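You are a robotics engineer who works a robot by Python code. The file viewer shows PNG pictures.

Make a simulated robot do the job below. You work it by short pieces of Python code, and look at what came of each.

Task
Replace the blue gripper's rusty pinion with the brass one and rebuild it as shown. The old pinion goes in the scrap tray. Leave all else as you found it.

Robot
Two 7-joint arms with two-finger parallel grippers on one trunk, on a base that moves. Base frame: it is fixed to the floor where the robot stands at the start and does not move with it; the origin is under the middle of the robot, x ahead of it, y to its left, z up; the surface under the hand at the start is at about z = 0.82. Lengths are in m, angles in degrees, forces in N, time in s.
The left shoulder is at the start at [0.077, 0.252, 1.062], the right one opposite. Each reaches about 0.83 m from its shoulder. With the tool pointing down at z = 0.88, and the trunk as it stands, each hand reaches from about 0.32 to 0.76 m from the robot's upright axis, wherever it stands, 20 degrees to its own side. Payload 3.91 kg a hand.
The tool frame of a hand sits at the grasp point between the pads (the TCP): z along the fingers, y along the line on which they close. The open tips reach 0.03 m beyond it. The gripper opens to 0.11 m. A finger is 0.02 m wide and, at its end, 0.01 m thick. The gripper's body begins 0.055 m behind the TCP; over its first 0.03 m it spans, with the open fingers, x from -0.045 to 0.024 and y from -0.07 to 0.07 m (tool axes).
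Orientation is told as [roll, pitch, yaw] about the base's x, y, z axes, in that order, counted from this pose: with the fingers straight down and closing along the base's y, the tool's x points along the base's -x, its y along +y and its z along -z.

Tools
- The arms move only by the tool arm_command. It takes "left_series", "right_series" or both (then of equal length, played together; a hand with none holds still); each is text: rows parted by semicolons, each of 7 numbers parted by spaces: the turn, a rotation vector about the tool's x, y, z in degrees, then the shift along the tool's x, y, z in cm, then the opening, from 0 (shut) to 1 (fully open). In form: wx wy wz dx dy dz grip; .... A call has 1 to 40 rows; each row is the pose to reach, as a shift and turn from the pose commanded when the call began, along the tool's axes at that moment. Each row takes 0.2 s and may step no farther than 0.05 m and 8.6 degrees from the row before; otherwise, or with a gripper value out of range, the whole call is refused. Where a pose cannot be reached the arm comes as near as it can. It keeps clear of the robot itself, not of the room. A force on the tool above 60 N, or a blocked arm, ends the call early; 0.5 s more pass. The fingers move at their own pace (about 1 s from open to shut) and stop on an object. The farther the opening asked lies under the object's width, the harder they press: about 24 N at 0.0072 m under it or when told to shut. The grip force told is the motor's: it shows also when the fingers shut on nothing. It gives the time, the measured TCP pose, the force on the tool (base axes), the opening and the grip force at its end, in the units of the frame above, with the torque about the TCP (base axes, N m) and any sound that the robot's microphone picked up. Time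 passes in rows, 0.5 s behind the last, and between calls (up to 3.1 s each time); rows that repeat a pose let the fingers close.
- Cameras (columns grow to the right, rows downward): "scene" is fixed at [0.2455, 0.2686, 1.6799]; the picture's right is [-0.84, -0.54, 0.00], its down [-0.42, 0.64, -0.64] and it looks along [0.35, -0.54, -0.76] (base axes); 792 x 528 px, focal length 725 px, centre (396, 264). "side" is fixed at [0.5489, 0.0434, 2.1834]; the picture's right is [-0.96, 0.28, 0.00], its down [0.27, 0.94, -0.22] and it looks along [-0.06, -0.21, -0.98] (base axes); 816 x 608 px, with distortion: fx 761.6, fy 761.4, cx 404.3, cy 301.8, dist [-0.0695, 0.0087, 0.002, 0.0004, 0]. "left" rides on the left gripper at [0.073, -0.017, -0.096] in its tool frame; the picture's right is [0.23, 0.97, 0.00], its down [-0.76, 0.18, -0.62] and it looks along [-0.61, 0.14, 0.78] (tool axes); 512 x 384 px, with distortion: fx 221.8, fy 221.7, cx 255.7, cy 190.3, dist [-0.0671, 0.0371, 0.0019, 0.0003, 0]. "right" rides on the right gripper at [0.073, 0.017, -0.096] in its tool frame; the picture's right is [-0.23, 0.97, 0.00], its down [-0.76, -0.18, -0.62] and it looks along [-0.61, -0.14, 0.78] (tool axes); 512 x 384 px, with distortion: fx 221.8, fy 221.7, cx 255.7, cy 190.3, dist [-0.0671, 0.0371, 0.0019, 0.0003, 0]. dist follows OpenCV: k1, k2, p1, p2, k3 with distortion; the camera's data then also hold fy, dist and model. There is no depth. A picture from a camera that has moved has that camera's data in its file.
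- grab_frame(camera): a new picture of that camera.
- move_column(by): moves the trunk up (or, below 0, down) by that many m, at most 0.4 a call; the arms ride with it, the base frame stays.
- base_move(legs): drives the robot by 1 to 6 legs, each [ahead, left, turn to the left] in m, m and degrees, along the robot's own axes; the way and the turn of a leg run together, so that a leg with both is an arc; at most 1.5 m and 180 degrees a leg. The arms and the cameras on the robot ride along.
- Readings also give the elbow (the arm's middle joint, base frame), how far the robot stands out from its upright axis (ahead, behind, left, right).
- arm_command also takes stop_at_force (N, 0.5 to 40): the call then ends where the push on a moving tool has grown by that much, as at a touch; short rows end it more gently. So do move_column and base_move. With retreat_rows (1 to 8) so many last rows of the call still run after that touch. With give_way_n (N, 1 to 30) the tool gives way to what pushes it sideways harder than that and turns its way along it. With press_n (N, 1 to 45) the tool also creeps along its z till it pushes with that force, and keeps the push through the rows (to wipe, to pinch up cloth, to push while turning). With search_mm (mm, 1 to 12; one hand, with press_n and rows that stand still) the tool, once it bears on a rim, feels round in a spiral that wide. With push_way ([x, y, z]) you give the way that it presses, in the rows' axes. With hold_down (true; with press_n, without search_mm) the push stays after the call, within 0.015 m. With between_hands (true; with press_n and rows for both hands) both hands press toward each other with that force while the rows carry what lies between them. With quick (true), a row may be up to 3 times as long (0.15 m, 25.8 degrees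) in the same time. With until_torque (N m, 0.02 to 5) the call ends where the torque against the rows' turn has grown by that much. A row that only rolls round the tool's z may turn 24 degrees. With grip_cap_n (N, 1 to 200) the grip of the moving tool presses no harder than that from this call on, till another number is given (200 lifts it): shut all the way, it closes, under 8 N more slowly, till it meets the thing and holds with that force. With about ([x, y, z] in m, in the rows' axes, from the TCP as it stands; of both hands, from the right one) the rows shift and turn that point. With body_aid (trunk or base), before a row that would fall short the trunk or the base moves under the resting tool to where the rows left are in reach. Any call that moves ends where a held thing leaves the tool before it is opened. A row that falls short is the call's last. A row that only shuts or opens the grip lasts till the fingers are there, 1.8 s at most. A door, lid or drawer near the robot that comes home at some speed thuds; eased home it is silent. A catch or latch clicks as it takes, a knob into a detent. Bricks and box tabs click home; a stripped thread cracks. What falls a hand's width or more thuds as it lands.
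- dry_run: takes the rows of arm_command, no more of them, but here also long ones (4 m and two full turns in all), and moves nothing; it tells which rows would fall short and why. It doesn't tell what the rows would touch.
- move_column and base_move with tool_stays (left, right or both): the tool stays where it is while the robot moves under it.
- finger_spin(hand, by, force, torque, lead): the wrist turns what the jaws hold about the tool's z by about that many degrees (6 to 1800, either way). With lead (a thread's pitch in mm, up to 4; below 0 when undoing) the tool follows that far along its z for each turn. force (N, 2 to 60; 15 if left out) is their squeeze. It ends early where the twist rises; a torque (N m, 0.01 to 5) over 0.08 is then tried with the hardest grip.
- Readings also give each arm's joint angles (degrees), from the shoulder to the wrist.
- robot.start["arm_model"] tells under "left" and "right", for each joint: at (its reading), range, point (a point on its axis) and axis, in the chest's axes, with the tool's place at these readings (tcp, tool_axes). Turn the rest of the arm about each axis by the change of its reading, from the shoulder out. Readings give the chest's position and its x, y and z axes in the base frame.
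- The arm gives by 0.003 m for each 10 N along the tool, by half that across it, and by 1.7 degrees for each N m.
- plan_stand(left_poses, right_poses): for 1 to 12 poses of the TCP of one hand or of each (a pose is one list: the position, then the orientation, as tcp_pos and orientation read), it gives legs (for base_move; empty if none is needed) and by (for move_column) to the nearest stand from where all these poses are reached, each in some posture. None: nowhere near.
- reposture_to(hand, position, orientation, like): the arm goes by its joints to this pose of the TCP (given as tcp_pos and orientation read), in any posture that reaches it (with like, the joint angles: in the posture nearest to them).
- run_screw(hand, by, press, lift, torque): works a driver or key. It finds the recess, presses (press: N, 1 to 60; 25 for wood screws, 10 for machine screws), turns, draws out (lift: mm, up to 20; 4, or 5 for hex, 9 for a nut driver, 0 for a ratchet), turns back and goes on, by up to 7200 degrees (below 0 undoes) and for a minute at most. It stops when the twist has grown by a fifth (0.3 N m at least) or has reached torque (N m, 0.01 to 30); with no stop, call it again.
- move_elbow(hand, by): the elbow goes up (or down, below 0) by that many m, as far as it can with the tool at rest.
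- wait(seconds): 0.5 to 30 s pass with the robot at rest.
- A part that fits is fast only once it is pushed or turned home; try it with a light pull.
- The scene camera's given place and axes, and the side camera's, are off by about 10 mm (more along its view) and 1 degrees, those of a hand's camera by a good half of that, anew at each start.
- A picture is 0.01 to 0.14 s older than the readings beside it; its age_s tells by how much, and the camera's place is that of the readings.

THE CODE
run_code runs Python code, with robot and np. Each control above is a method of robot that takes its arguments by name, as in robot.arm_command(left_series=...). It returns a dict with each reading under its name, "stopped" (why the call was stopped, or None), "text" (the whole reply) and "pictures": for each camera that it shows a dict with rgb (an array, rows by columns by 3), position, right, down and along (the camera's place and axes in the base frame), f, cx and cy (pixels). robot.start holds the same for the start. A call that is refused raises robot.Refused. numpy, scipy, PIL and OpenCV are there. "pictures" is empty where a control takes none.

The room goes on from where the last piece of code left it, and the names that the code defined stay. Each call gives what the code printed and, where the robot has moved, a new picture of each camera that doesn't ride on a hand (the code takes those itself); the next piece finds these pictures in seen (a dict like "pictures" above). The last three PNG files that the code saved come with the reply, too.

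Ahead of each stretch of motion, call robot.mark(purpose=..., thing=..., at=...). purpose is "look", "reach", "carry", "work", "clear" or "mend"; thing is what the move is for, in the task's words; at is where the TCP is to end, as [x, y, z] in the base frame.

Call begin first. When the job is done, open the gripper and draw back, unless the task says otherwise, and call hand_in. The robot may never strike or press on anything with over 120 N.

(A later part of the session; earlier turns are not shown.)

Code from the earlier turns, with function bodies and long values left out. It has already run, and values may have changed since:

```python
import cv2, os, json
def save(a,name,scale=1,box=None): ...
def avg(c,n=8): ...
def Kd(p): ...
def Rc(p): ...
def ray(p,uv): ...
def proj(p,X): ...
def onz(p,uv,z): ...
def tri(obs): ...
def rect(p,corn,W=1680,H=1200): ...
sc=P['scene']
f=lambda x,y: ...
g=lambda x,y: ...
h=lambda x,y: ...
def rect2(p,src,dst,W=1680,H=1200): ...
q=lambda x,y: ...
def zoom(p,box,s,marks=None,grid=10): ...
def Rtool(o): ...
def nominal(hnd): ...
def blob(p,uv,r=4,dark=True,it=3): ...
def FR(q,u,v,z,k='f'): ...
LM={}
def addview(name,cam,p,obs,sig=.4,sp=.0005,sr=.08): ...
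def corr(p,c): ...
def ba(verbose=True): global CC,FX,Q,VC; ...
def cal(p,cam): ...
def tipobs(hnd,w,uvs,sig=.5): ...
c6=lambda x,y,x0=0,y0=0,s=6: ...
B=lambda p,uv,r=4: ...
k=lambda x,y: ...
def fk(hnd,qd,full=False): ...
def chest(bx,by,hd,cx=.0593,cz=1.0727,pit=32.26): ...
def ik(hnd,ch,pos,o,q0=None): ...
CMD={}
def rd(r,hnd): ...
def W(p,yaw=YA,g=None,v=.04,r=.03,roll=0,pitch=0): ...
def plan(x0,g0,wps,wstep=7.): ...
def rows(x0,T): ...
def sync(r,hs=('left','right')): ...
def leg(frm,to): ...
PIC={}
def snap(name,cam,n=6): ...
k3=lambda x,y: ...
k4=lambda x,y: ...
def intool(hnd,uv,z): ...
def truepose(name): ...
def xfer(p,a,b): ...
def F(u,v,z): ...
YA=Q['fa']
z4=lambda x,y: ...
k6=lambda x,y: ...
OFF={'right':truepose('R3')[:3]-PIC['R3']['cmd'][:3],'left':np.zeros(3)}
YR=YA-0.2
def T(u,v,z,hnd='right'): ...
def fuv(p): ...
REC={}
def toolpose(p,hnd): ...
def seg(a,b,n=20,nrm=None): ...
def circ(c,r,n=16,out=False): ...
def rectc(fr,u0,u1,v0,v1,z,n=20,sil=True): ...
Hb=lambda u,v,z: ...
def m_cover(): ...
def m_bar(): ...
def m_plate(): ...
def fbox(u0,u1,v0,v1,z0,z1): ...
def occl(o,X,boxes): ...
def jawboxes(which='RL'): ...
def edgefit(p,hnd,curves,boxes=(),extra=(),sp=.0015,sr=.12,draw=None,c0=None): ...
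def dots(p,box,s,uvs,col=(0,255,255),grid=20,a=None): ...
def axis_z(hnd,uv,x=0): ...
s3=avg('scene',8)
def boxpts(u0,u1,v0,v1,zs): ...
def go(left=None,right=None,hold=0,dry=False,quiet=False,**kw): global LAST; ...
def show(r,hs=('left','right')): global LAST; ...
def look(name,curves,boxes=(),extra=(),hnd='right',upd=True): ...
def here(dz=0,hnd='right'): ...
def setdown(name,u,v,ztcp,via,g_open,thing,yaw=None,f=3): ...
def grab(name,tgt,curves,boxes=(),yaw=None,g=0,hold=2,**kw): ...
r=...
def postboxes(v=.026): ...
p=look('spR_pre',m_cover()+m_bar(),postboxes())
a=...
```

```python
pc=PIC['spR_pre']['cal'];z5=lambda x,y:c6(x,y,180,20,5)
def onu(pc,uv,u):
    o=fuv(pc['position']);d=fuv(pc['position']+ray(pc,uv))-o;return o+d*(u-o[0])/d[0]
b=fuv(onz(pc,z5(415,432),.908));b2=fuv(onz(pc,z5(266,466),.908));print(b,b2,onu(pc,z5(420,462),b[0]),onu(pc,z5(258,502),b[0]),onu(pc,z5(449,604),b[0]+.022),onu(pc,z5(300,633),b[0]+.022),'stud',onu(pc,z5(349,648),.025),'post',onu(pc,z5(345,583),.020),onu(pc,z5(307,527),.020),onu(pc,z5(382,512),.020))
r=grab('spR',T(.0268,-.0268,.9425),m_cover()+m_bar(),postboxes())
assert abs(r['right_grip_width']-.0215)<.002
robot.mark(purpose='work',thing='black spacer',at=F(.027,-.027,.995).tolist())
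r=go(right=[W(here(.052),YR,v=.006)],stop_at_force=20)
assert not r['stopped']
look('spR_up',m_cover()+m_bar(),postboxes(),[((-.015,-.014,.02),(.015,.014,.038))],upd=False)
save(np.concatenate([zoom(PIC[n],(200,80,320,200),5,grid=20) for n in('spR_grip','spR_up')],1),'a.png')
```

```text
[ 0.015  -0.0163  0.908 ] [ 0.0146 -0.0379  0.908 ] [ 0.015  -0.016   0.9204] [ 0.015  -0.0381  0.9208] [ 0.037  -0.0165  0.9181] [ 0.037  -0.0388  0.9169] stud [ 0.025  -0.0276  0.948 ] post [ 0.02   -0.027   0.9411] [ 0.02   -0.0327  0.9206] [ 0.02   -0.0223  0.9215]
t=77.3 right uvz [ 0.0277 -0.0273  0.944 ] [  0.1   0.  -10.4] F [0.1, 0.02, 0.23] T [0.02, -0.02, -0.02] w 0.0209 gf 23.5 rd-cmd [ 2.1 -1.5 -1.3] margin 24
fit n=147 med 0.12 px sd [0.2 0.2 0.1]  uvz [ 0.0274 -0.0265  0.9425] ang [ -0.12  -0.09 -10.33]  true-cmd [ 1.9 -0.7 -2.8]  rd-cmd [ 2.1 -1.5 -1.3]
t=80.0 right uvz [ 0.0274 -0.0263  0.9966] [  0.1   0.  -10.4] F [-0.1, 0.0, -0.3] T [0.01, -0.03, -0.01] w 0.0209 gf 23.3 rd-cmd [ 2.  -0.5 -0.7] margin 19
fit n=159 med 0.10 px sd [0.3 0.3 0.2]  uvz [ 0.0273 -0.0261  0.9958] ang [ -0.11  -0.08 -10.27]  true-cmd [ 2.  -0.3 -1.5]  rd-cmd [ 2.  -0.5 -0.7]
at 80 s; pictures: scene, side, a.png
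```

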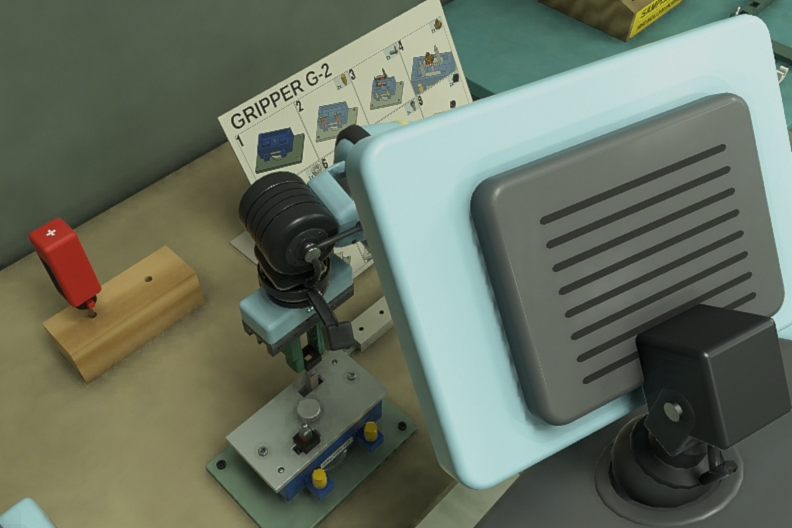

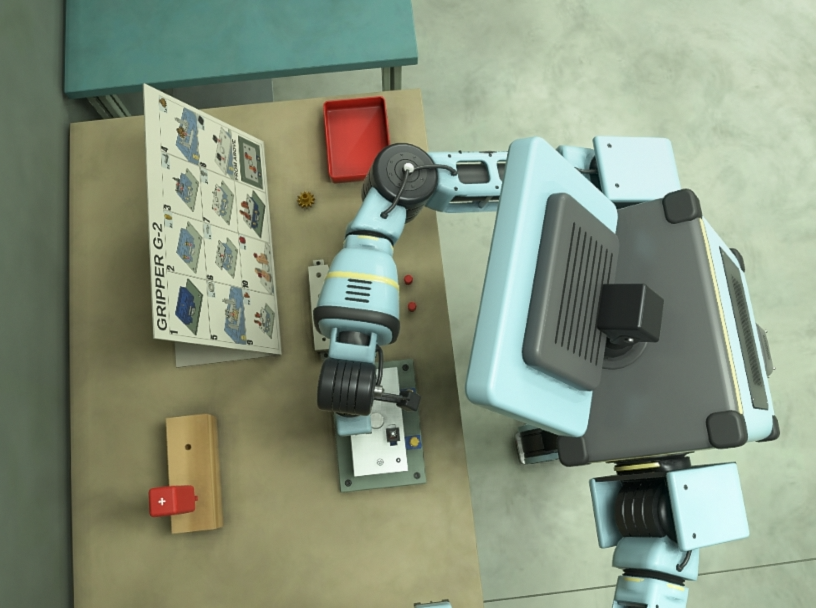

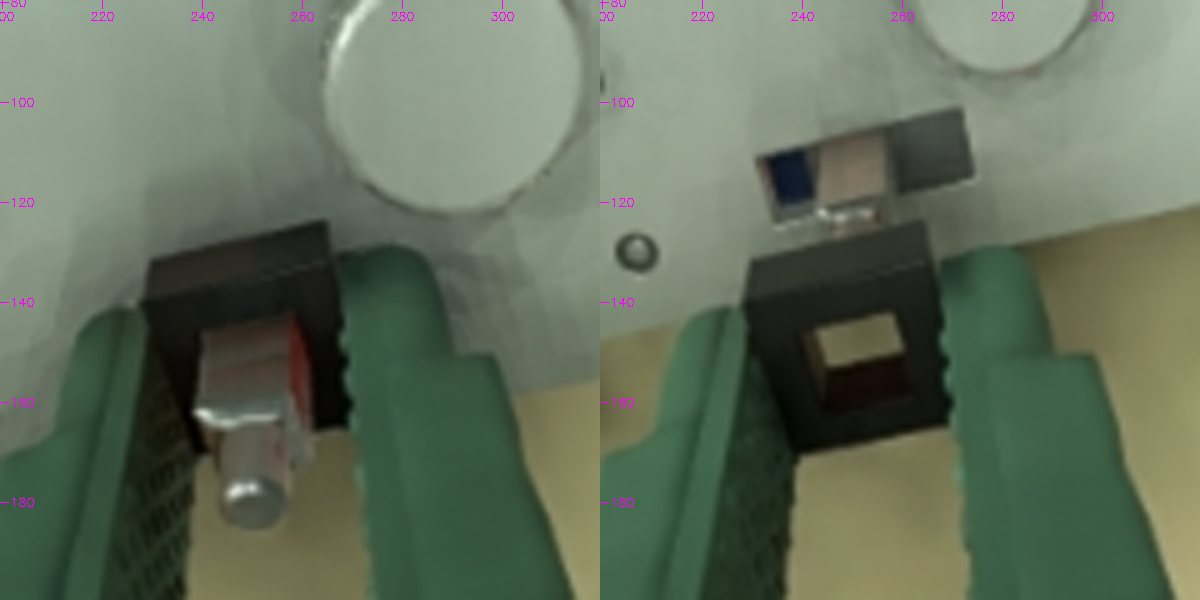

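```python
OFF['right']=np.array([.0016,-.0007,-.0022])
setdown('spR',-.005,-.205,.851,[W(T(.026,-.04,1.003),YR,r=.01),W(T(.005,-.16,.985),YR,r=.05)],.32,'black spacer')
robot.mark(purpose='reach',thing='black spacer',at=F(-.027,.026,.942).tolist())
r=go(right=[W(here(.11),YR,r=.04),W(T(-.025,-.09,1.01),YR,r=.05),W(T(-.027,.0265,1.015),YR,r=.025),W(T(-.027,.0265,.975),YR,v=.025)])
p=look('spL_pre',m_cover()+m_bar(),postboxes())
a=dots(p,(180,70,340,200),5,proj(p['cal'],np.vstack([c['X'] for s in (-1,) for c in rectc(F,s*.025-.011,s*.025+.011,-s*.0265-.011,-s*.0265+.011,.92,8)])))
save(np.concatenate([a,zoom(PIC['spR_left'],(200,70,320,200),5,grid=20)],1),'a.png')
```

```text
t=84.3 right uvz [-0.0052 -0.2042  0.8514] [  0.1   0.  -10.4] F [0.3, -0.4, -0.8] T [0.0, -0.03, -0.03] w 0.0209 gf 23.2 rd-cmd [ 1.5  0.2 -0. ] margin 31
   | stopped in row 7 (right hand): the force on the tool changed by as much as was asked; the commanded pose now lies on the row's line, as far along as the tool got
t=88.2 right uvz [-0.0266  0.0274  0.9777] [  0.1   0.  -10.4] F [0.0, 0.3, -0.2] T [0.02, 0.01, -0.01] w 0.0354 gf 0.1 rd-cmd [2.2 0.1 0.5] margin 22
fit n=124 med 0.10 px sd [0.4 0.6 0.4]  uvz [-0.0266  0.0271  0.9752] ang [ -0.19  -0.09 -10.27]  true-cmd [ 2.1 -0.2 -2. ]  rd-cmd [2.2 0.1 0.5]
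at 88 s; pictures: scene, side, a.png
```

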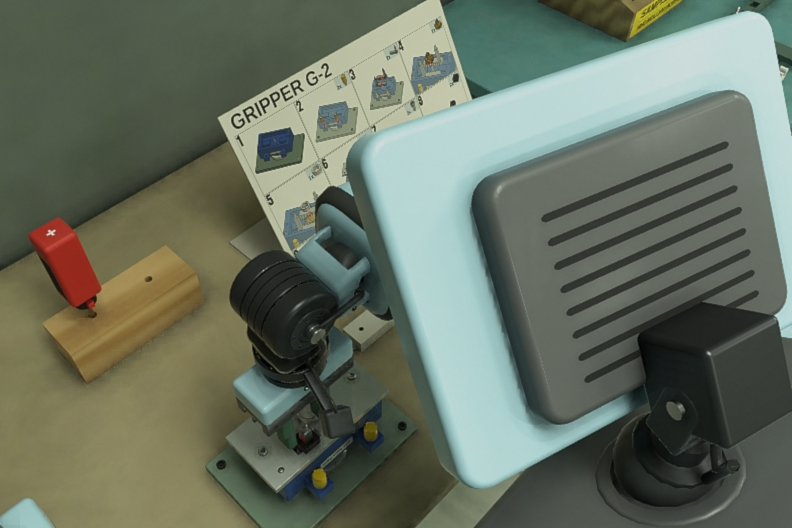

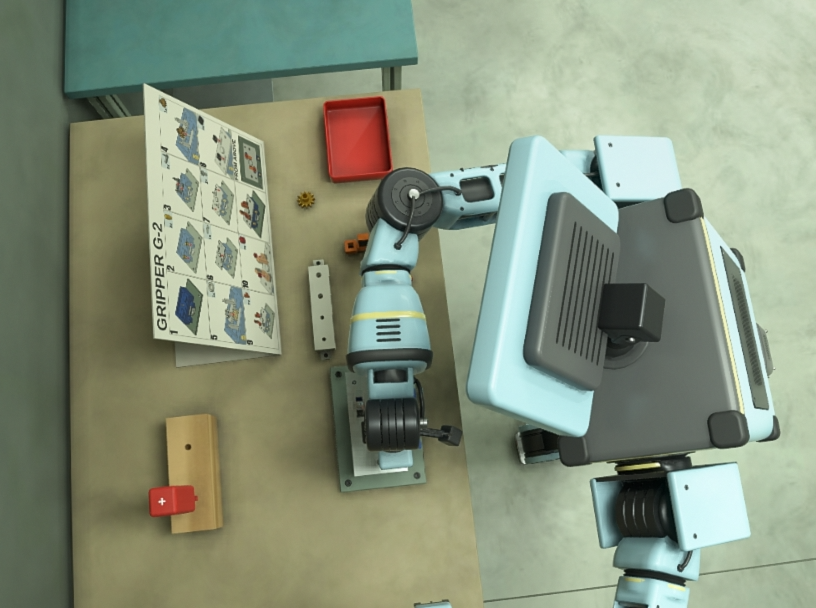

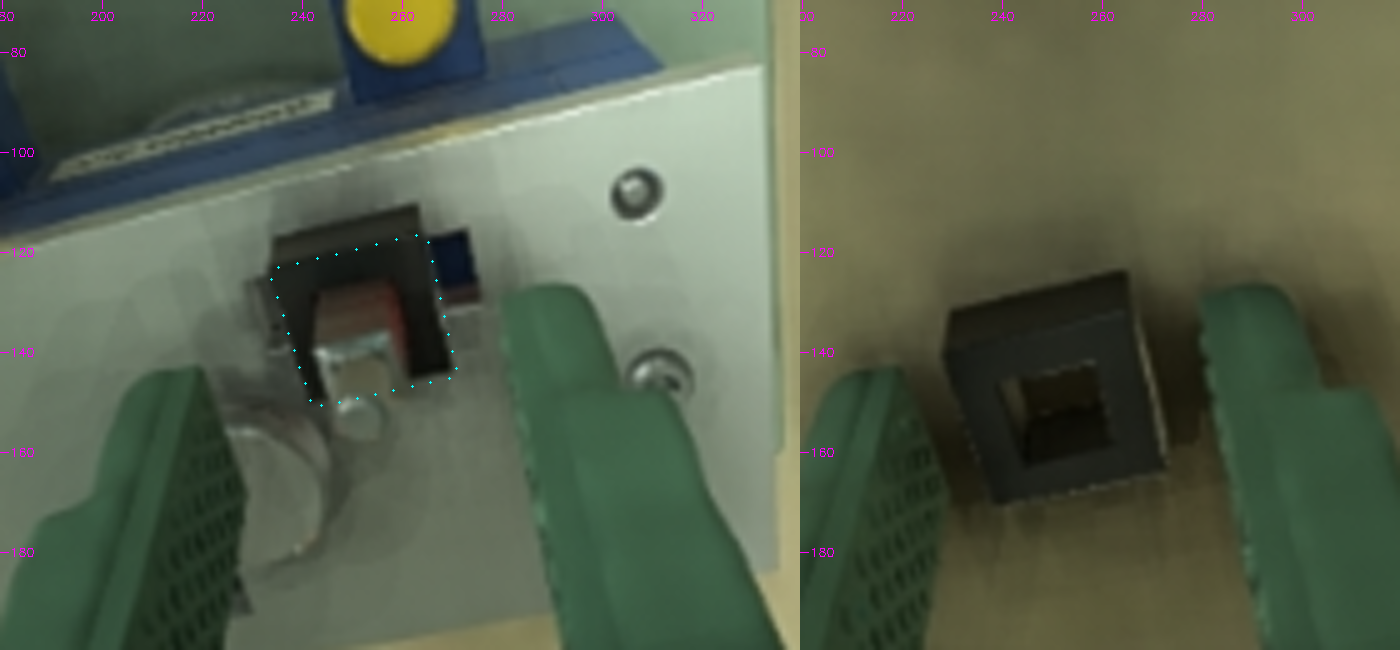

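```python
r=grab('spL',T(-.0268,.026,.9425),m_cover()+m_bar(),postboxes())
assert abs(r['right_grip_width']-.0215)<.002
robot.mark(purpose='work',thing='black spacer',at=F(-.027,.026,.995).tolist())
r=go(right=[W(here(.052),YR,v=.007)],stop_at_force=20)
assert not r['stopped']
snap('spL_up','right')
setdown('spL',-.035,-.265,.8495,[W(T(-.03,.012,1.003),YR,r=.01),W(T(-.035,-.17,.99),YR,r=.06)],.32,'black spacer')
tipuv=np.array([259.0,100.3]);print('tip on axis',axis_z('left',tipuv))
OFF['left']=np.array([.0013,-.0004,-.0006])
WAIT=T(-.03,-.27,1.0)
robot.mark(purpose='reach',thing='cover screw',at=F(0,.0676,1.085).tolist())
wl=[W(T(0,.15,1.10,'left'),YA,r=.04),W(T(0,.0676,1.085,'left'),YA,v=.03)]
wr=[W(here(.08),YR,r=.03),W(WAIT,YR,.22)]
if 'every row' in go(left=wl,right=wr,dry=True): r=go(left=wl,right=wr)
def drvbox(): return [((-.018,-.018,-.045),(.018,.018,.07)),((-.004,-.004,.06),(.004,.004,.15))]
p=look('D1',m_cover()+m_bar(),postboxes(),drvbox(),'left')
pr=look('D1r',m_cover()+m_bar(),postboxes(),upd=False)
s4=avg('scene',8)
save(dots(p,(140,20,340,160),6,p['marks']),'a.png')
save(np.concatenate([zoom(s4,(210,380,330,490),6),zoom(pr,(392,0,512,110),6)],1),'b.png')
```

```text
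t=91.0 right uvz [-0.0282  0.0253  0.9438] [  0.1   0.  -10.4] F [0.1, -0.01, 0.0] T [0.01, 0.02, 0.02] w 0.0208 gf 24.0 rd-cmd [ 0.6 -0.6 -0.7] margin 22
fit n=124 med 0.17 px sd [0.3 0.4 0.3]  uvz [-0.0271  0.0251  0.942 ] ang [ -0.19  -0.12 -10.35]  true-cmd [ 1.7 -1.  -2.4]  rd-cmd [ 0.6 -0.6 -0.7]
t=93.6 right uvz [-0.028   0.0248  0.9972] [  0.1   0.  -10.4] F [-0.4, 0.6, -0.9] T [0.01, 0.0, 0.03] w 0.0208 gf 23.9 rd-cmd [ 0.8 -1.1  0.7] margin 21
t=98.1 right uvz [-0.0356 -0.2655  0.8523] [  0.1   0.  -10.4] F [0.4, 0.4, 0.8] T [0.0, 0.0, 0.0] w 0.0208 gf 23.9 rd-cmd [ 1.4 -0.6 -0. ] margin 22
   | stopped in row 6 (right hand): the force on the tool changed by as much as was asked; the commanded pose now lies on the row's line, as far along as the tool got
tip on axis [0.     0.0019 0.1576]
9 rows: every row is in reach
t=101.2 left uvz [-0.0015  0.0677  1.0833] [ -0.2   0.1 -10.1] F [-0.6, 0.9, 0.1] T [0.0, 0.01, 0.0] w 0.0274 gf 23.1 rd-cmd [-0.2 -0.1 -2.3] margin 12
t=101.2 right uvz [-0.0327 -0.2696  1.0013] [  0.1  -0.1 -10.4] F [-0.1, 1.4, 0.1] T [0.02, 0.0, 0.01] w 0.0241 gf 0.1 rd-cmd [-0.5  0.7 -0.7] margin 16
fit n=155 med 0.10 px sd [0.3 0.6 0.5]  uvz [-0.0004  0.068   1.081 ] ang [-0.34 -0.   -9.97]  true-cmd [ 1.   0.  -4.6]  rd-cmd [-0.2 -0.1 -2.3]
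fit n=68 med 0.15 px sd [0.7 0.8 0.5]  uvz [-0.0312 -0.2693  0.9994] ang [ -0.16  -0.13 -10.26]  true-cmd [ 1.   0.8 -2.5]  rd-cmd [-0.5  0.7 -0.7]
at 101 s; pictures: scene, side, a.png, b.png
```

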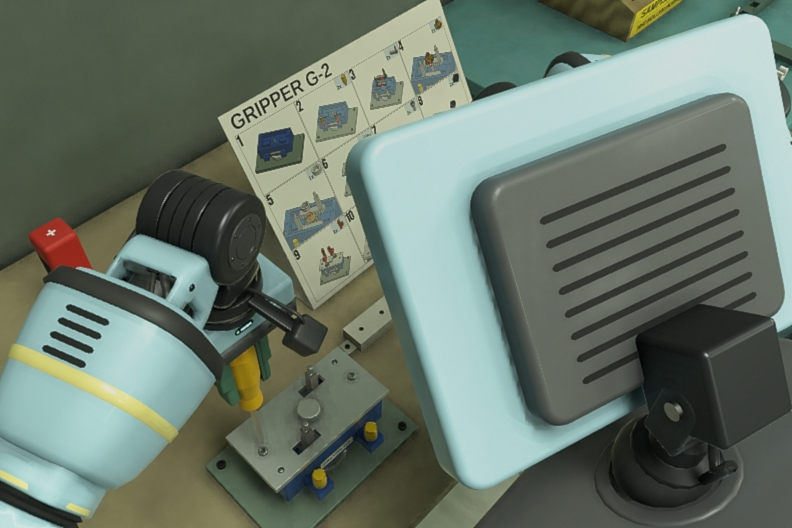

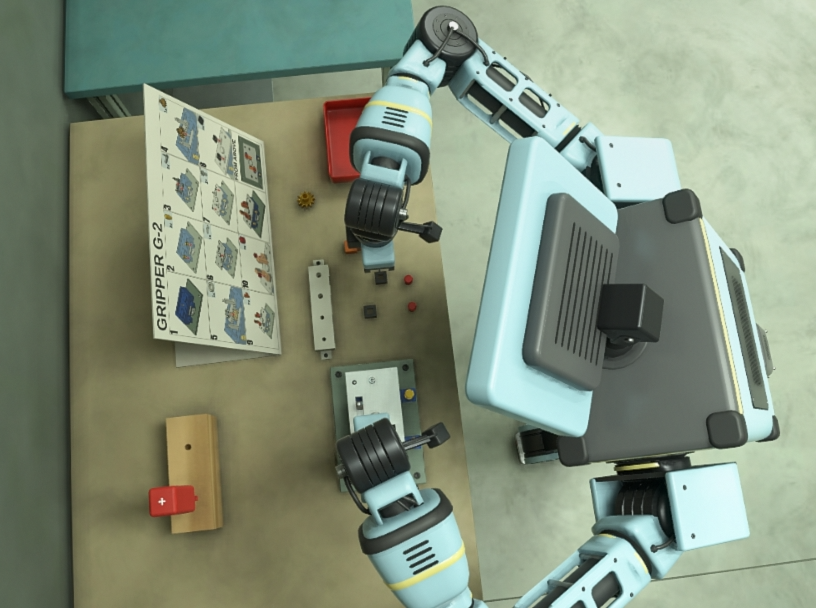

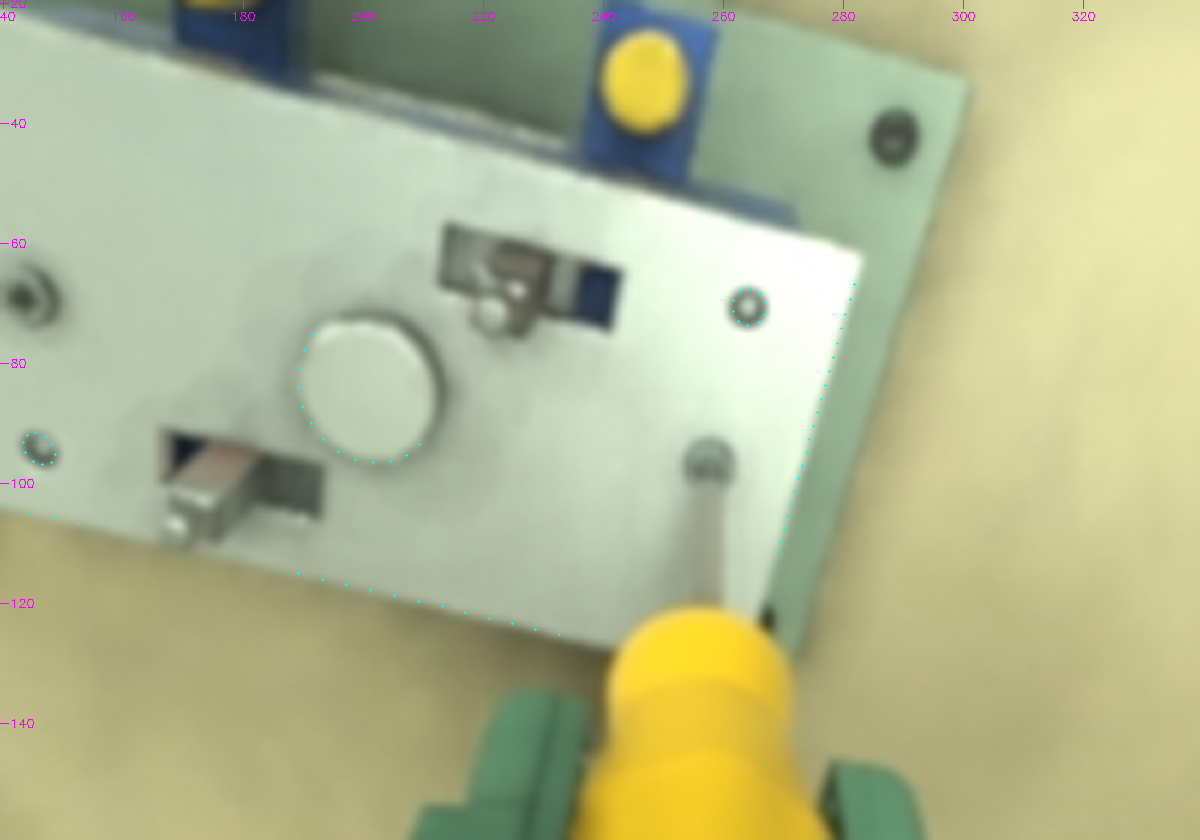

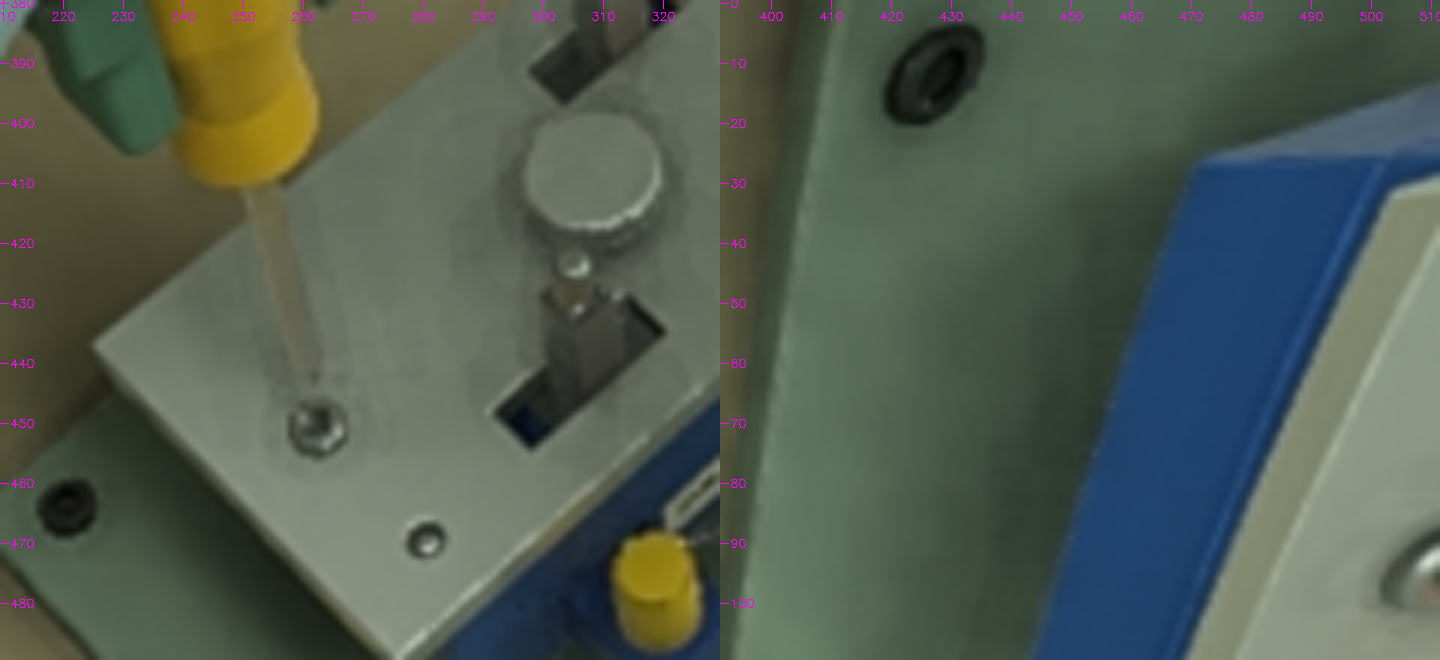

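```python
d=np.abs(s4['rgbf']-s3['rgbf']).sum(2)
dd=np.clip(d*4,0,255).astype(np.uint8);dd=np.stack([dd]*3,-1)
def enh(p,box,s,lo=1,hi=99):
    a=p['rgbf'][box[1]:box[3],box[0]:box[2]];l,h_=np.percentile(a,[lo,hi]);b=np.clip((p['rgbf']-l)/(h_-l)*255,0,255).astype(np.uint8);return zoom(b,box,s,grid=5)
save(np.concatenate([zoom(dd,(245,410,275,460),14,grid=5),enh(s4,(245,410,275,460),14),enh(PIC['D1'],(243,85,273,135),14),enh(PIC['L5'],(243,85,273,135),14)],1),'a.png')
```

```text
at 101 s; pictures: a.png
```

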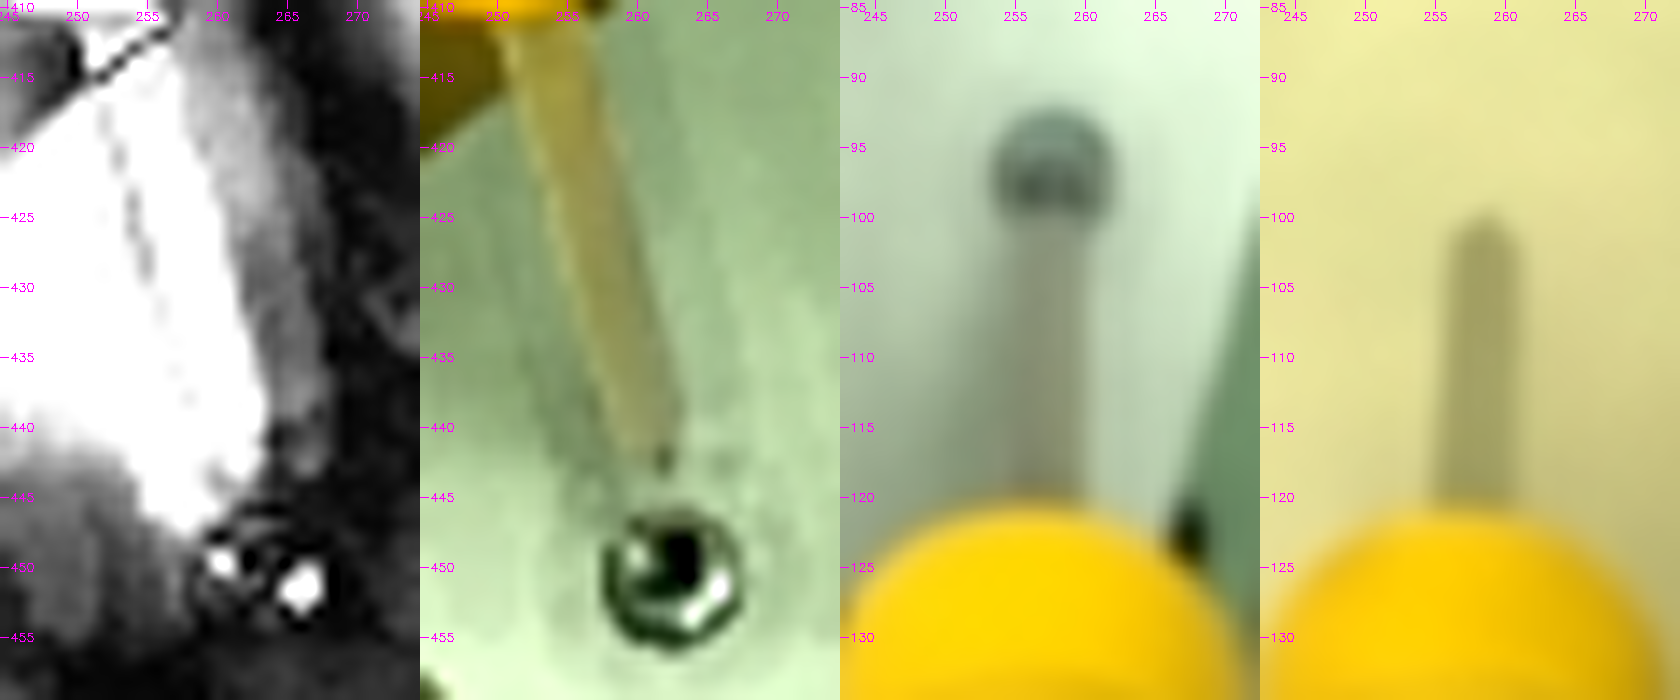

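```python
SC=cal(sc,'scene');pc=PIC['D1']['cal']
S=F(0,.0676,.9115)
print(proj(SC,S),proj(pc,S),proj(SC,LM['pinL'](Q)))
e=np.array([262.4,450.3])-proj(SC,S)
X,rs=tri([(SC,np.array([261.6,444.3])-e),(pc,(257.7,99.5))]);print(fuv(X),rs)
tp=PIC['D1']['true'];TIP=Rtool(tp[3:]).T@(X-tp[:3]);print('tip in tool',TIP)
X2,rs=tri([(SC,np.array([253.2,412])-e),(pc,(257.0,119.5))]);print(Rtool(tp[3:]).T@(X2-tp[:3]),rs)
print('screw',fuv(tri([(SC,np.array([262.4,450.3])-e),(pc,(257.7,97))])[0]))
for z in(.07,.11,.15):
    print(z,proj(SC,tp[:3]+Rtool(tp[3:])@[0,0,z])+e,proj(pc,tp[:3]+Rtool(tp[3:])@[0,0,z]))
```

```text
[262.8428 450.1555] [257.9422  97.4212] [280.7558 469.1146]
[-0.0017  0.0672  0.9274] [array([0.3, 0.1]), array([0.1, 0.3])]
tip in tool [0.0014 0.0001 0.1536]
[ 0.0037 -0.0002  0.0811] [array([1.4, 0.7]), array([0.3, 1.8])]
screw [-0.0001  0.0674  0.9111]
0.07 [250.5098 404.9883] [256.3559 130.3716]
0.11 [255.8493 424.2246] [256.9263 114.0103]
0.15 [260.7746 441.9686] [257.3509 101.8601]
at 101 s; pictures: none, as the robot has not moved
```

```python
TIP=np.array([.0011,.0001,.154])
def tip_to(u,v,z,yaw=None,v_=.01):
    tp=LASTD['true'];dR=tp[3:]-LASTD['cmd'][3:]
    o=np.array([0,0,YA if yaw is None else yaw]);tcp=F(u,v,z)-Rtool(o)@TIP
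    return W(tcp-OFF['left'],o[2]-dR[2],v=v_,roll=-dR[0],pitch=-dR[1],r=.005)
LASTD=PIC['D1']
r=go(left=[tip_to(0,.0675,.9165)])
LASTD=look('D2',m_cover()+m_bar(),postboxes(),drvbox(),'left')
tp=LASTD['true'];print('tip',fuv(tp[:3]+Rtool(tp[3:])@TIP))
robot.mark(purpose='work',thing='cover screw',at=F(0,.0676,1.07).tolist())
r=robot.run_screw(hand='left',by=-1800,press=10,lift=4);sync(r,['left']);show(r,['left']);print(r['text'][-600:])
p=look('D3',m_cover()+m_bar(),postboxes(),drvbox(),'left',upd=False);s5=avg('scene',8)
save(np.concatenate([enh(s5,(240,410,290,470),10),enh(p,(233,75,283,135),10)],1),'a.png')
```

```text
t=102.1 left uvz [0.0002 0.0675 1.0738] [  0.2   0.  -10.3] F [0.3, -0.7, -0.8] T [-0.02, -0.04, 0.0] w 0.0274 gf 23.1 rd-cmd [ 0.2  0.3 -1.3] margin 12
fit n=145 med 0.11 px sd [0.4 0.5 0.5]  uvz [0.0013 0.0679 1.0713] ang [  0.12  -0.1  -10.3 ]  true-cmd [ 1.3  0.5 -3.8]  rd-cmd [ 0.2  0.3 -1.3]
tip [0.0004 0.0684 0.9173]
t=164.9 left uvz [-0.0026  0.0666  1.0621] [  -0.3   -0.7 -157.4] F [0.03, 0.15, 3.03] T [-0.02, -0.07, 0.01] w 0.0274 gf 23.4 rd-cmd [0. 0. 0.] margin 4
   | turned: 0.0
 [0.1, -0.1, -10.4]
right_wrist_force: [-0.2, 0.4, 0.4]
right_mean force: [-0.06, 0.01, 0.04]
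right_ft_torque: [0.02, 0.02, 0.01]
right_grip_width: 0.0241
right_finger_force: 0.1
right_joint angles: [138.4, 48.2, -86.2, 116.7, -73.2, 99.1, -109.4]
right_elbow: [0.3036, -0.5531, 1.1303]
trunk travel left (down, up): [-0.327, 0.188]
robot x, y, heading: [0.0783, -0.0296, -9.9]
stands out: [0.549, 0.311, 0.467, 0.546]
chest position: [0.1381, -0.0397, 1.0745]
chest axes: [[0.8336, -0.1474, -0.5324], [0.1742, 0.9847, 0.0], [0.5242, -0.0928, 0.8465]]
turned: 0.0
stopped: the bit has found no recess
fit n=91 med 0.18 px sd [0.8 0.7 1.2]  uvz [0.0005 0.0663 1.0601] ang [  -0.19   -0.58 -157.63]  true-cmd [ 3.  -0.8 -2. ]  rd-cmd [0. 0. 0.]
at 165 s; pictures: scene, side, a.png
```

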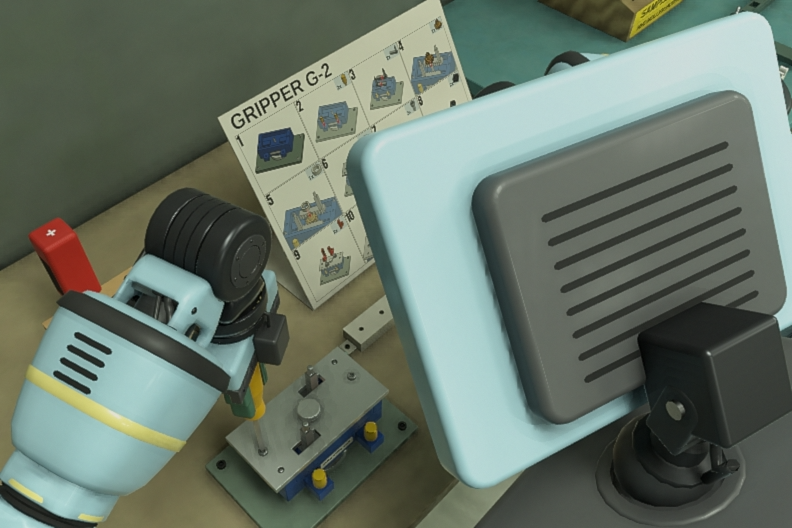

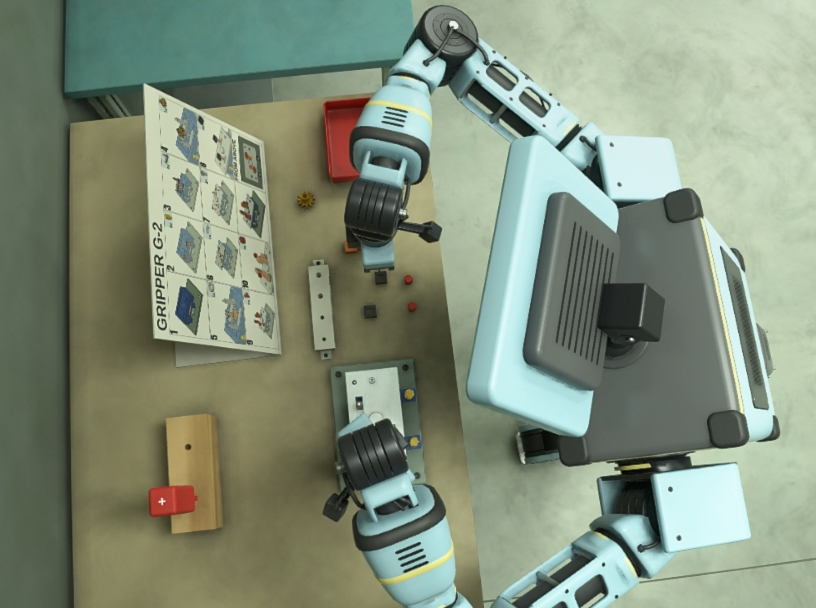

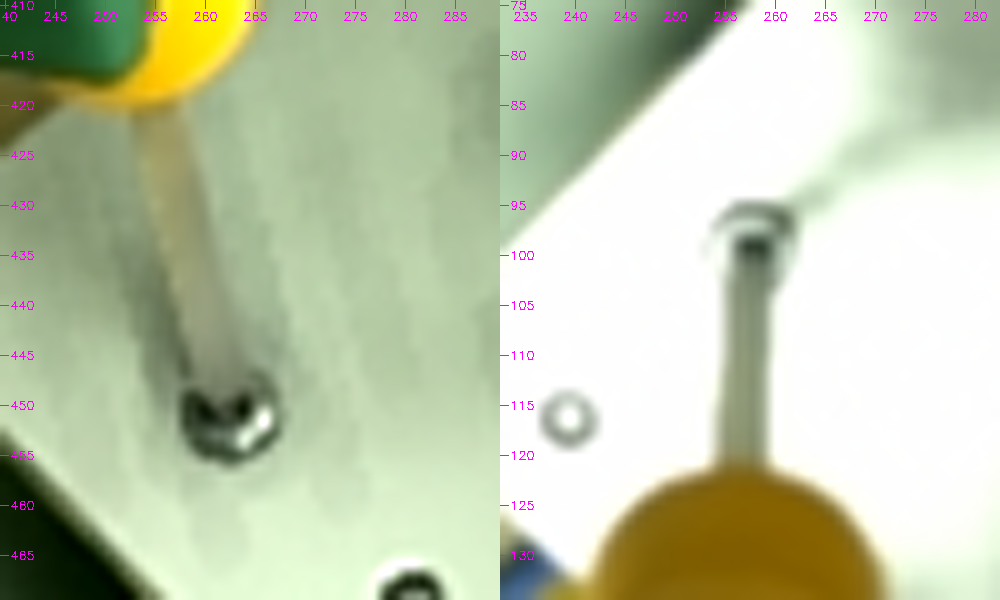

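```python
print(r['text'][:620])
def ortho(p,c,half=.008,n=240,z=None,pc=None):
    pc=pc or p['cal'];g=np.linspace(-half,half,n);U,V=np.meshgrid(-g,-g,indexing='ij')
    a=np.radians(Q['fa']);X=np.stack([c[0]+U*np.cos(a)-V*np.sin(a),c[1]+U*np.sin(a)+V*np.cos(a),np.full_like(U,c[2])],-1)
    uv=proj(pc,X.reshape(-1,3)).reshape(n,n,2).astype(np.float32)
    return np.clip(cv2.remap(p['rgbf'],uv[...,0],uv[...,1],cv2.INTER_CUBIC),0,255).astype(np.uint8)
def cross(a):
    a=a.copy();n=a.shape[0]//2;cv2.drawMarker(a,(n,n),(255,0,255),cv2.MARKER_CROSS,12,1);return a
SL=F(0,.0676,.911);SR=F(0,-.0676,.911)
row1=[cross(ortho(PIC[n],SL)) for n in['R3','capR_up','capL_grip','jawL_grip','spL_grip','D3']]
row2=[cross(ortho(PIC[n],SR)) for n in['R3','capR_pre','capR_up','jawR_grip','spR_grip','spR_up']]
save(np.concatenate([np.concatenate(row1,1),np.concatenate(row2,1)],0),'a.png')
save(np.concatenate([zoom(PIC[n],(180,60,340,230),4,grid=20) for n in('D2','D3')],1),'b.png')
tp=PIC['D3']['true'];print('tip',fuv(tp[:3]+Rtool(tp[3:])@TIP))
```

```text
time_s: 164.9
left_tcp_pos: [0.5666, 0.0166, 1.0621]
left_orientation: [-0.3, -0.7, -157.4]
left_wrist_force: [0.2, 0.4, -0.8]
left_mean force: [0.03, 0.15, 3.03]
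left_ft_torque: [-0.02, -0.07, 0.01]
left_grip_width: 0.0274
left_finger_force: 23.4
left_joint angles: [134.3, 30.4, -72.6, 100.5, 106.2, -110.9, -72.6]
left_elbow: [0.5149, 0.2955, 1.1368]
right_tcp_pos: [0.4777, -0.3091, 1.0016]
right_orientation: [0.1, -0.1, -10.4]
right_wrist_force: [-0.2, 0.4, 0.4]
right_mean force: [-0.06, 0.01, 0.04]
right_ft_torque: [0.02, 0.02, 0.01]
right_grip_width: 0.0241
right_finger_force: 0.1
right_joint angles: [138.4, 
tip [-0.0001  0.0664  0.9061]
at 165 s; pictures: a.png, b.png
```

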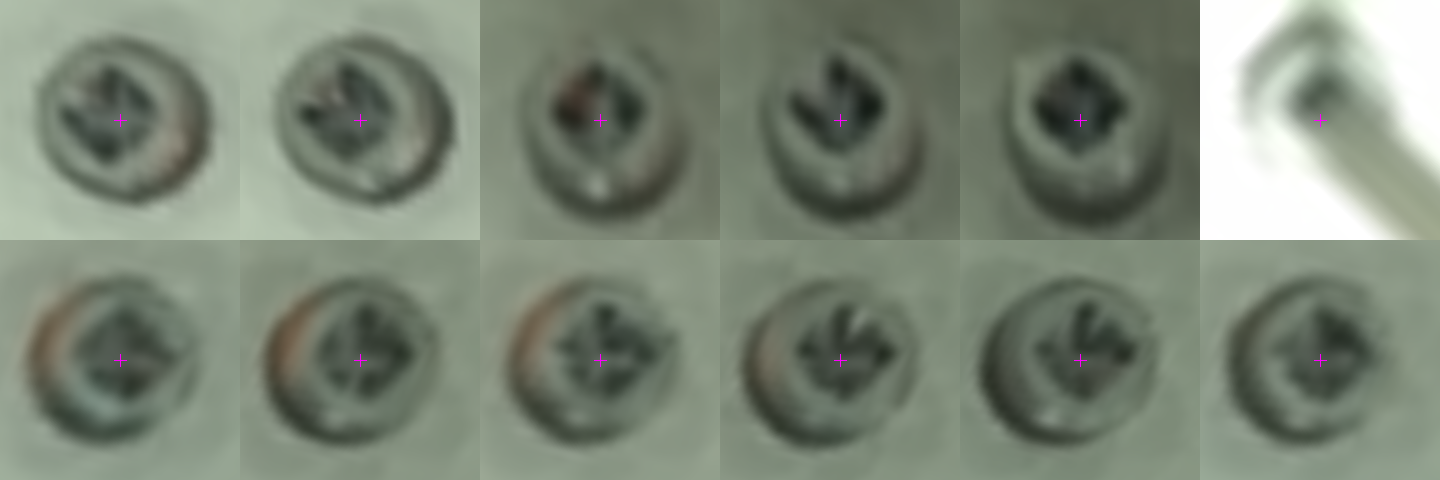

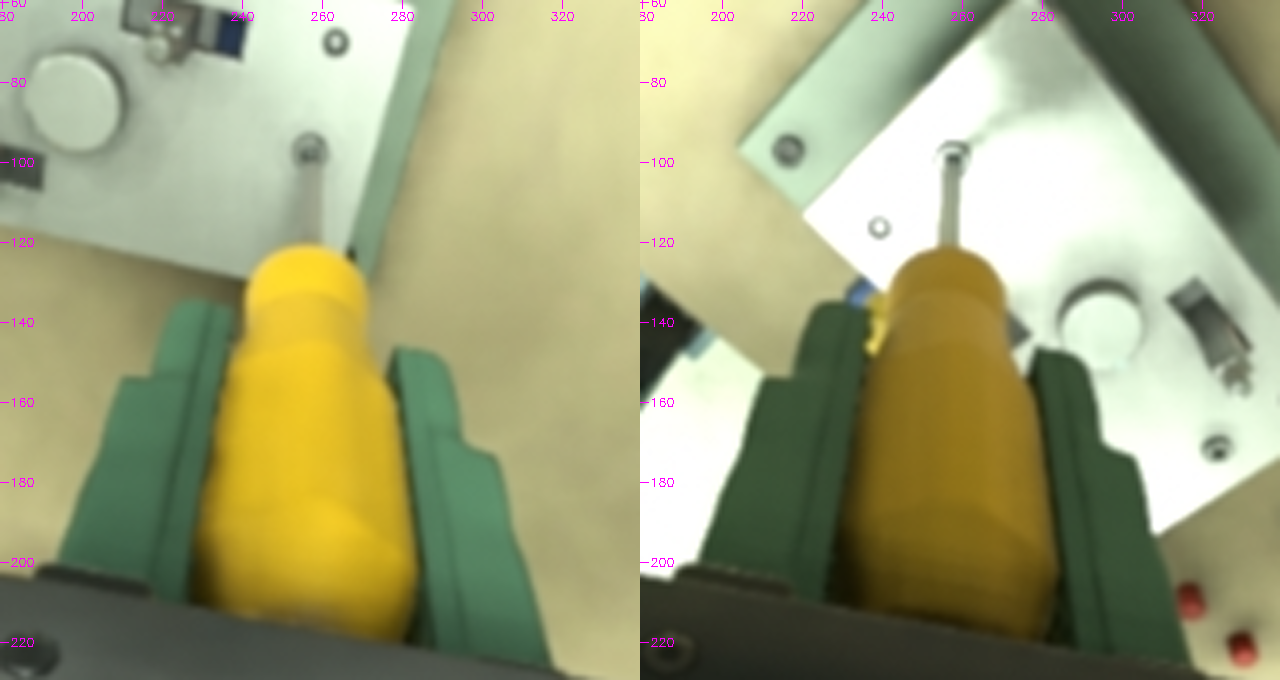

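```python
def roll_rows(angs,dz=0,g=0): return '; '.join('0 0 %.2f 0 0 %.3f %.3f'%(a,dz,g) for a in angs)
r=robot.arm_command(left_series=roll_rows([0,0,0]+list(np.arange(-6,-103,-6))),press_n=10,until_torque=.15)
sync(r,['left']);show(r,['left']);print(r['left_joint angles'])
p=look('D4',m_cover()+m_bar(),postboxes(),drvbox(),'left',upd=False);s5=avg('scene',8)
save(np.concatenate([enh(s5,(240,410,290,470),10),enh(p,(233,75,283,135),10)],1),'a.png')
```

```text
t=169.3 left uvz [-0.0024  0.0664  1.0616] [  0.3  -0.3 -55.7] F [3.6, -0.7, 7.8] T [-0.07, -0.4, 0.02] w 0.0272 gf 23.5 rd-cmd [0. 0. 0.] margin 9
[138.9, 31.6, -78.6, 101.2, 108.2, -106.3, 28.0]
fit n=56 med 0.10 px sd [0.6 0.7 0.8]  uvz [-0.0012  0.0663  1.0602] ang [  0.3   -0.29 -55.78]  true-cmd [ 1.2 -0.3 -1.4]  rd-cmd [0. 0. 0.]
at 169 s; pictures: scene, side, a.png
```

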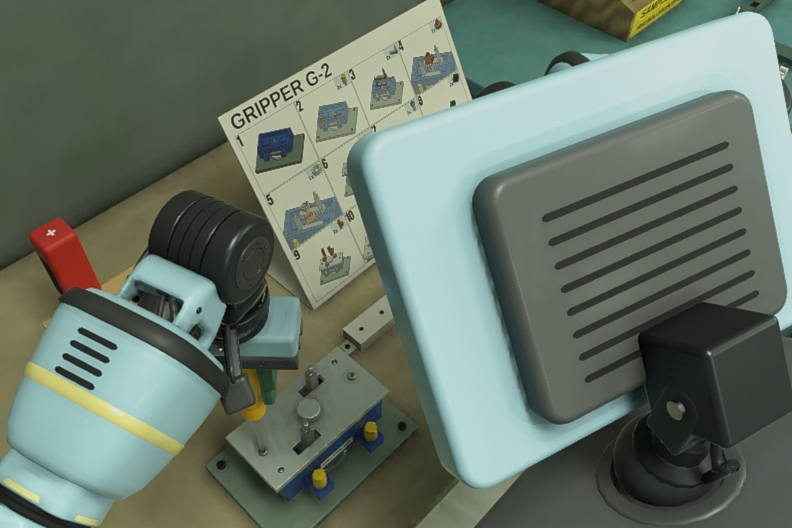

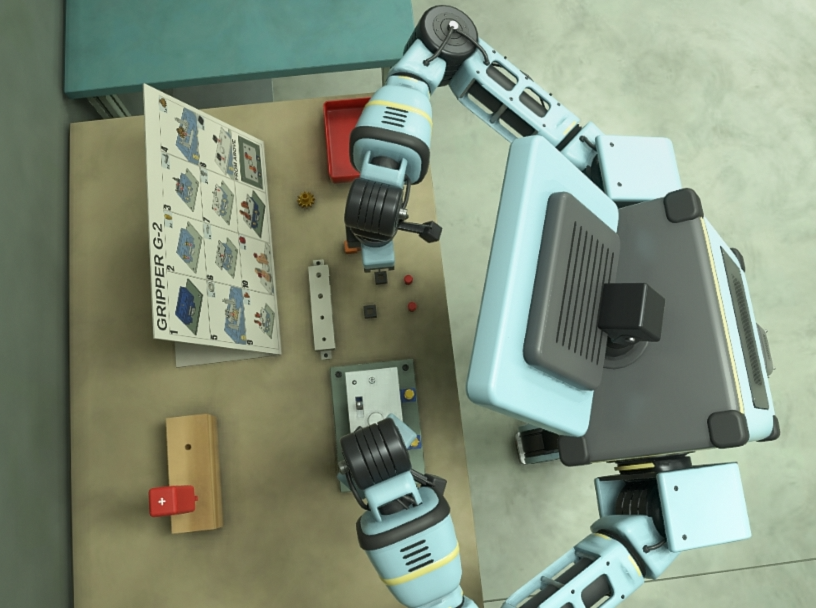

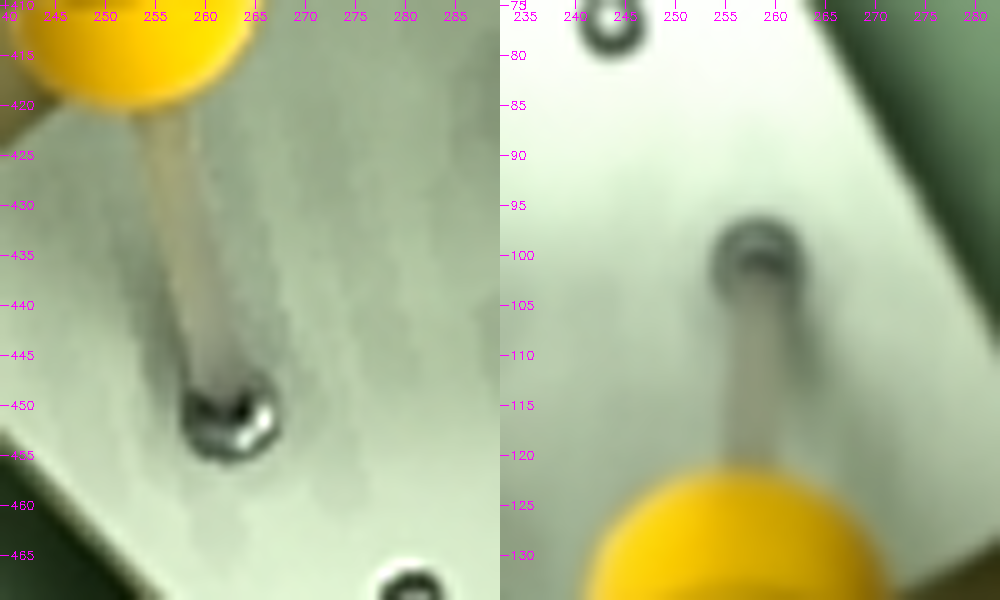

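```python
rows_=['0 0 0 0 0 -0.3 0','0 0 0 0 0 -0.7 0']+['0 0 %.1f 0 0 -0.8 0'%a for a in np.arange(22.5,181,22.5)]
print(robot.dry_run(left_series='; '.join(rows_))['text'])
r=robot.arm_command(left_series='; '.join(rows_));sync(r,['left']);show(r,['left']);print(r['left_joint angles'])
LASTD=p=look('D5',m_cover()+m_bar()+m_plate(),postboxes(),drvbox(),'left');s6=avg('scene',16)
tp=p['true'];print('tip',fuv(tp[:3]+Rtool(tp[3:])@TIP))
save(np.concatenate([enh(s4,(250,432,275,462),16),enh(s6,(250,432,275,462),16),enh(p,(245,85,270,115),16)],1),'a.png')
```

```text
every row is in reach
t=171.7 left uvz [-0.0029  0.0656  1.0634] [  0.5  -0.6 124.5] F [-1.4, 0.6, -1.2] T [-0.01, 0.0, -0.02] w 0.0272 gf 23.6 rd-cmd [0. 0. 0.] margin 9
[140.2, 31.4, -80.2, 100.0, 110.0, -106.0, -152.6]
fit n=79 med 0.16 px sd [0.6 0.5 0.5]  uvz [-0.0001  0.0642  1.0625] ang [  0.48  -0.68 124.41]  true-cmd [ 2.5 -1.9 -0.9]  rd-cmd [0. 0. 0.]
tip [-0.0016  0.0637  0.9085]
at 172 s; pictures: scene, side, a.png
```

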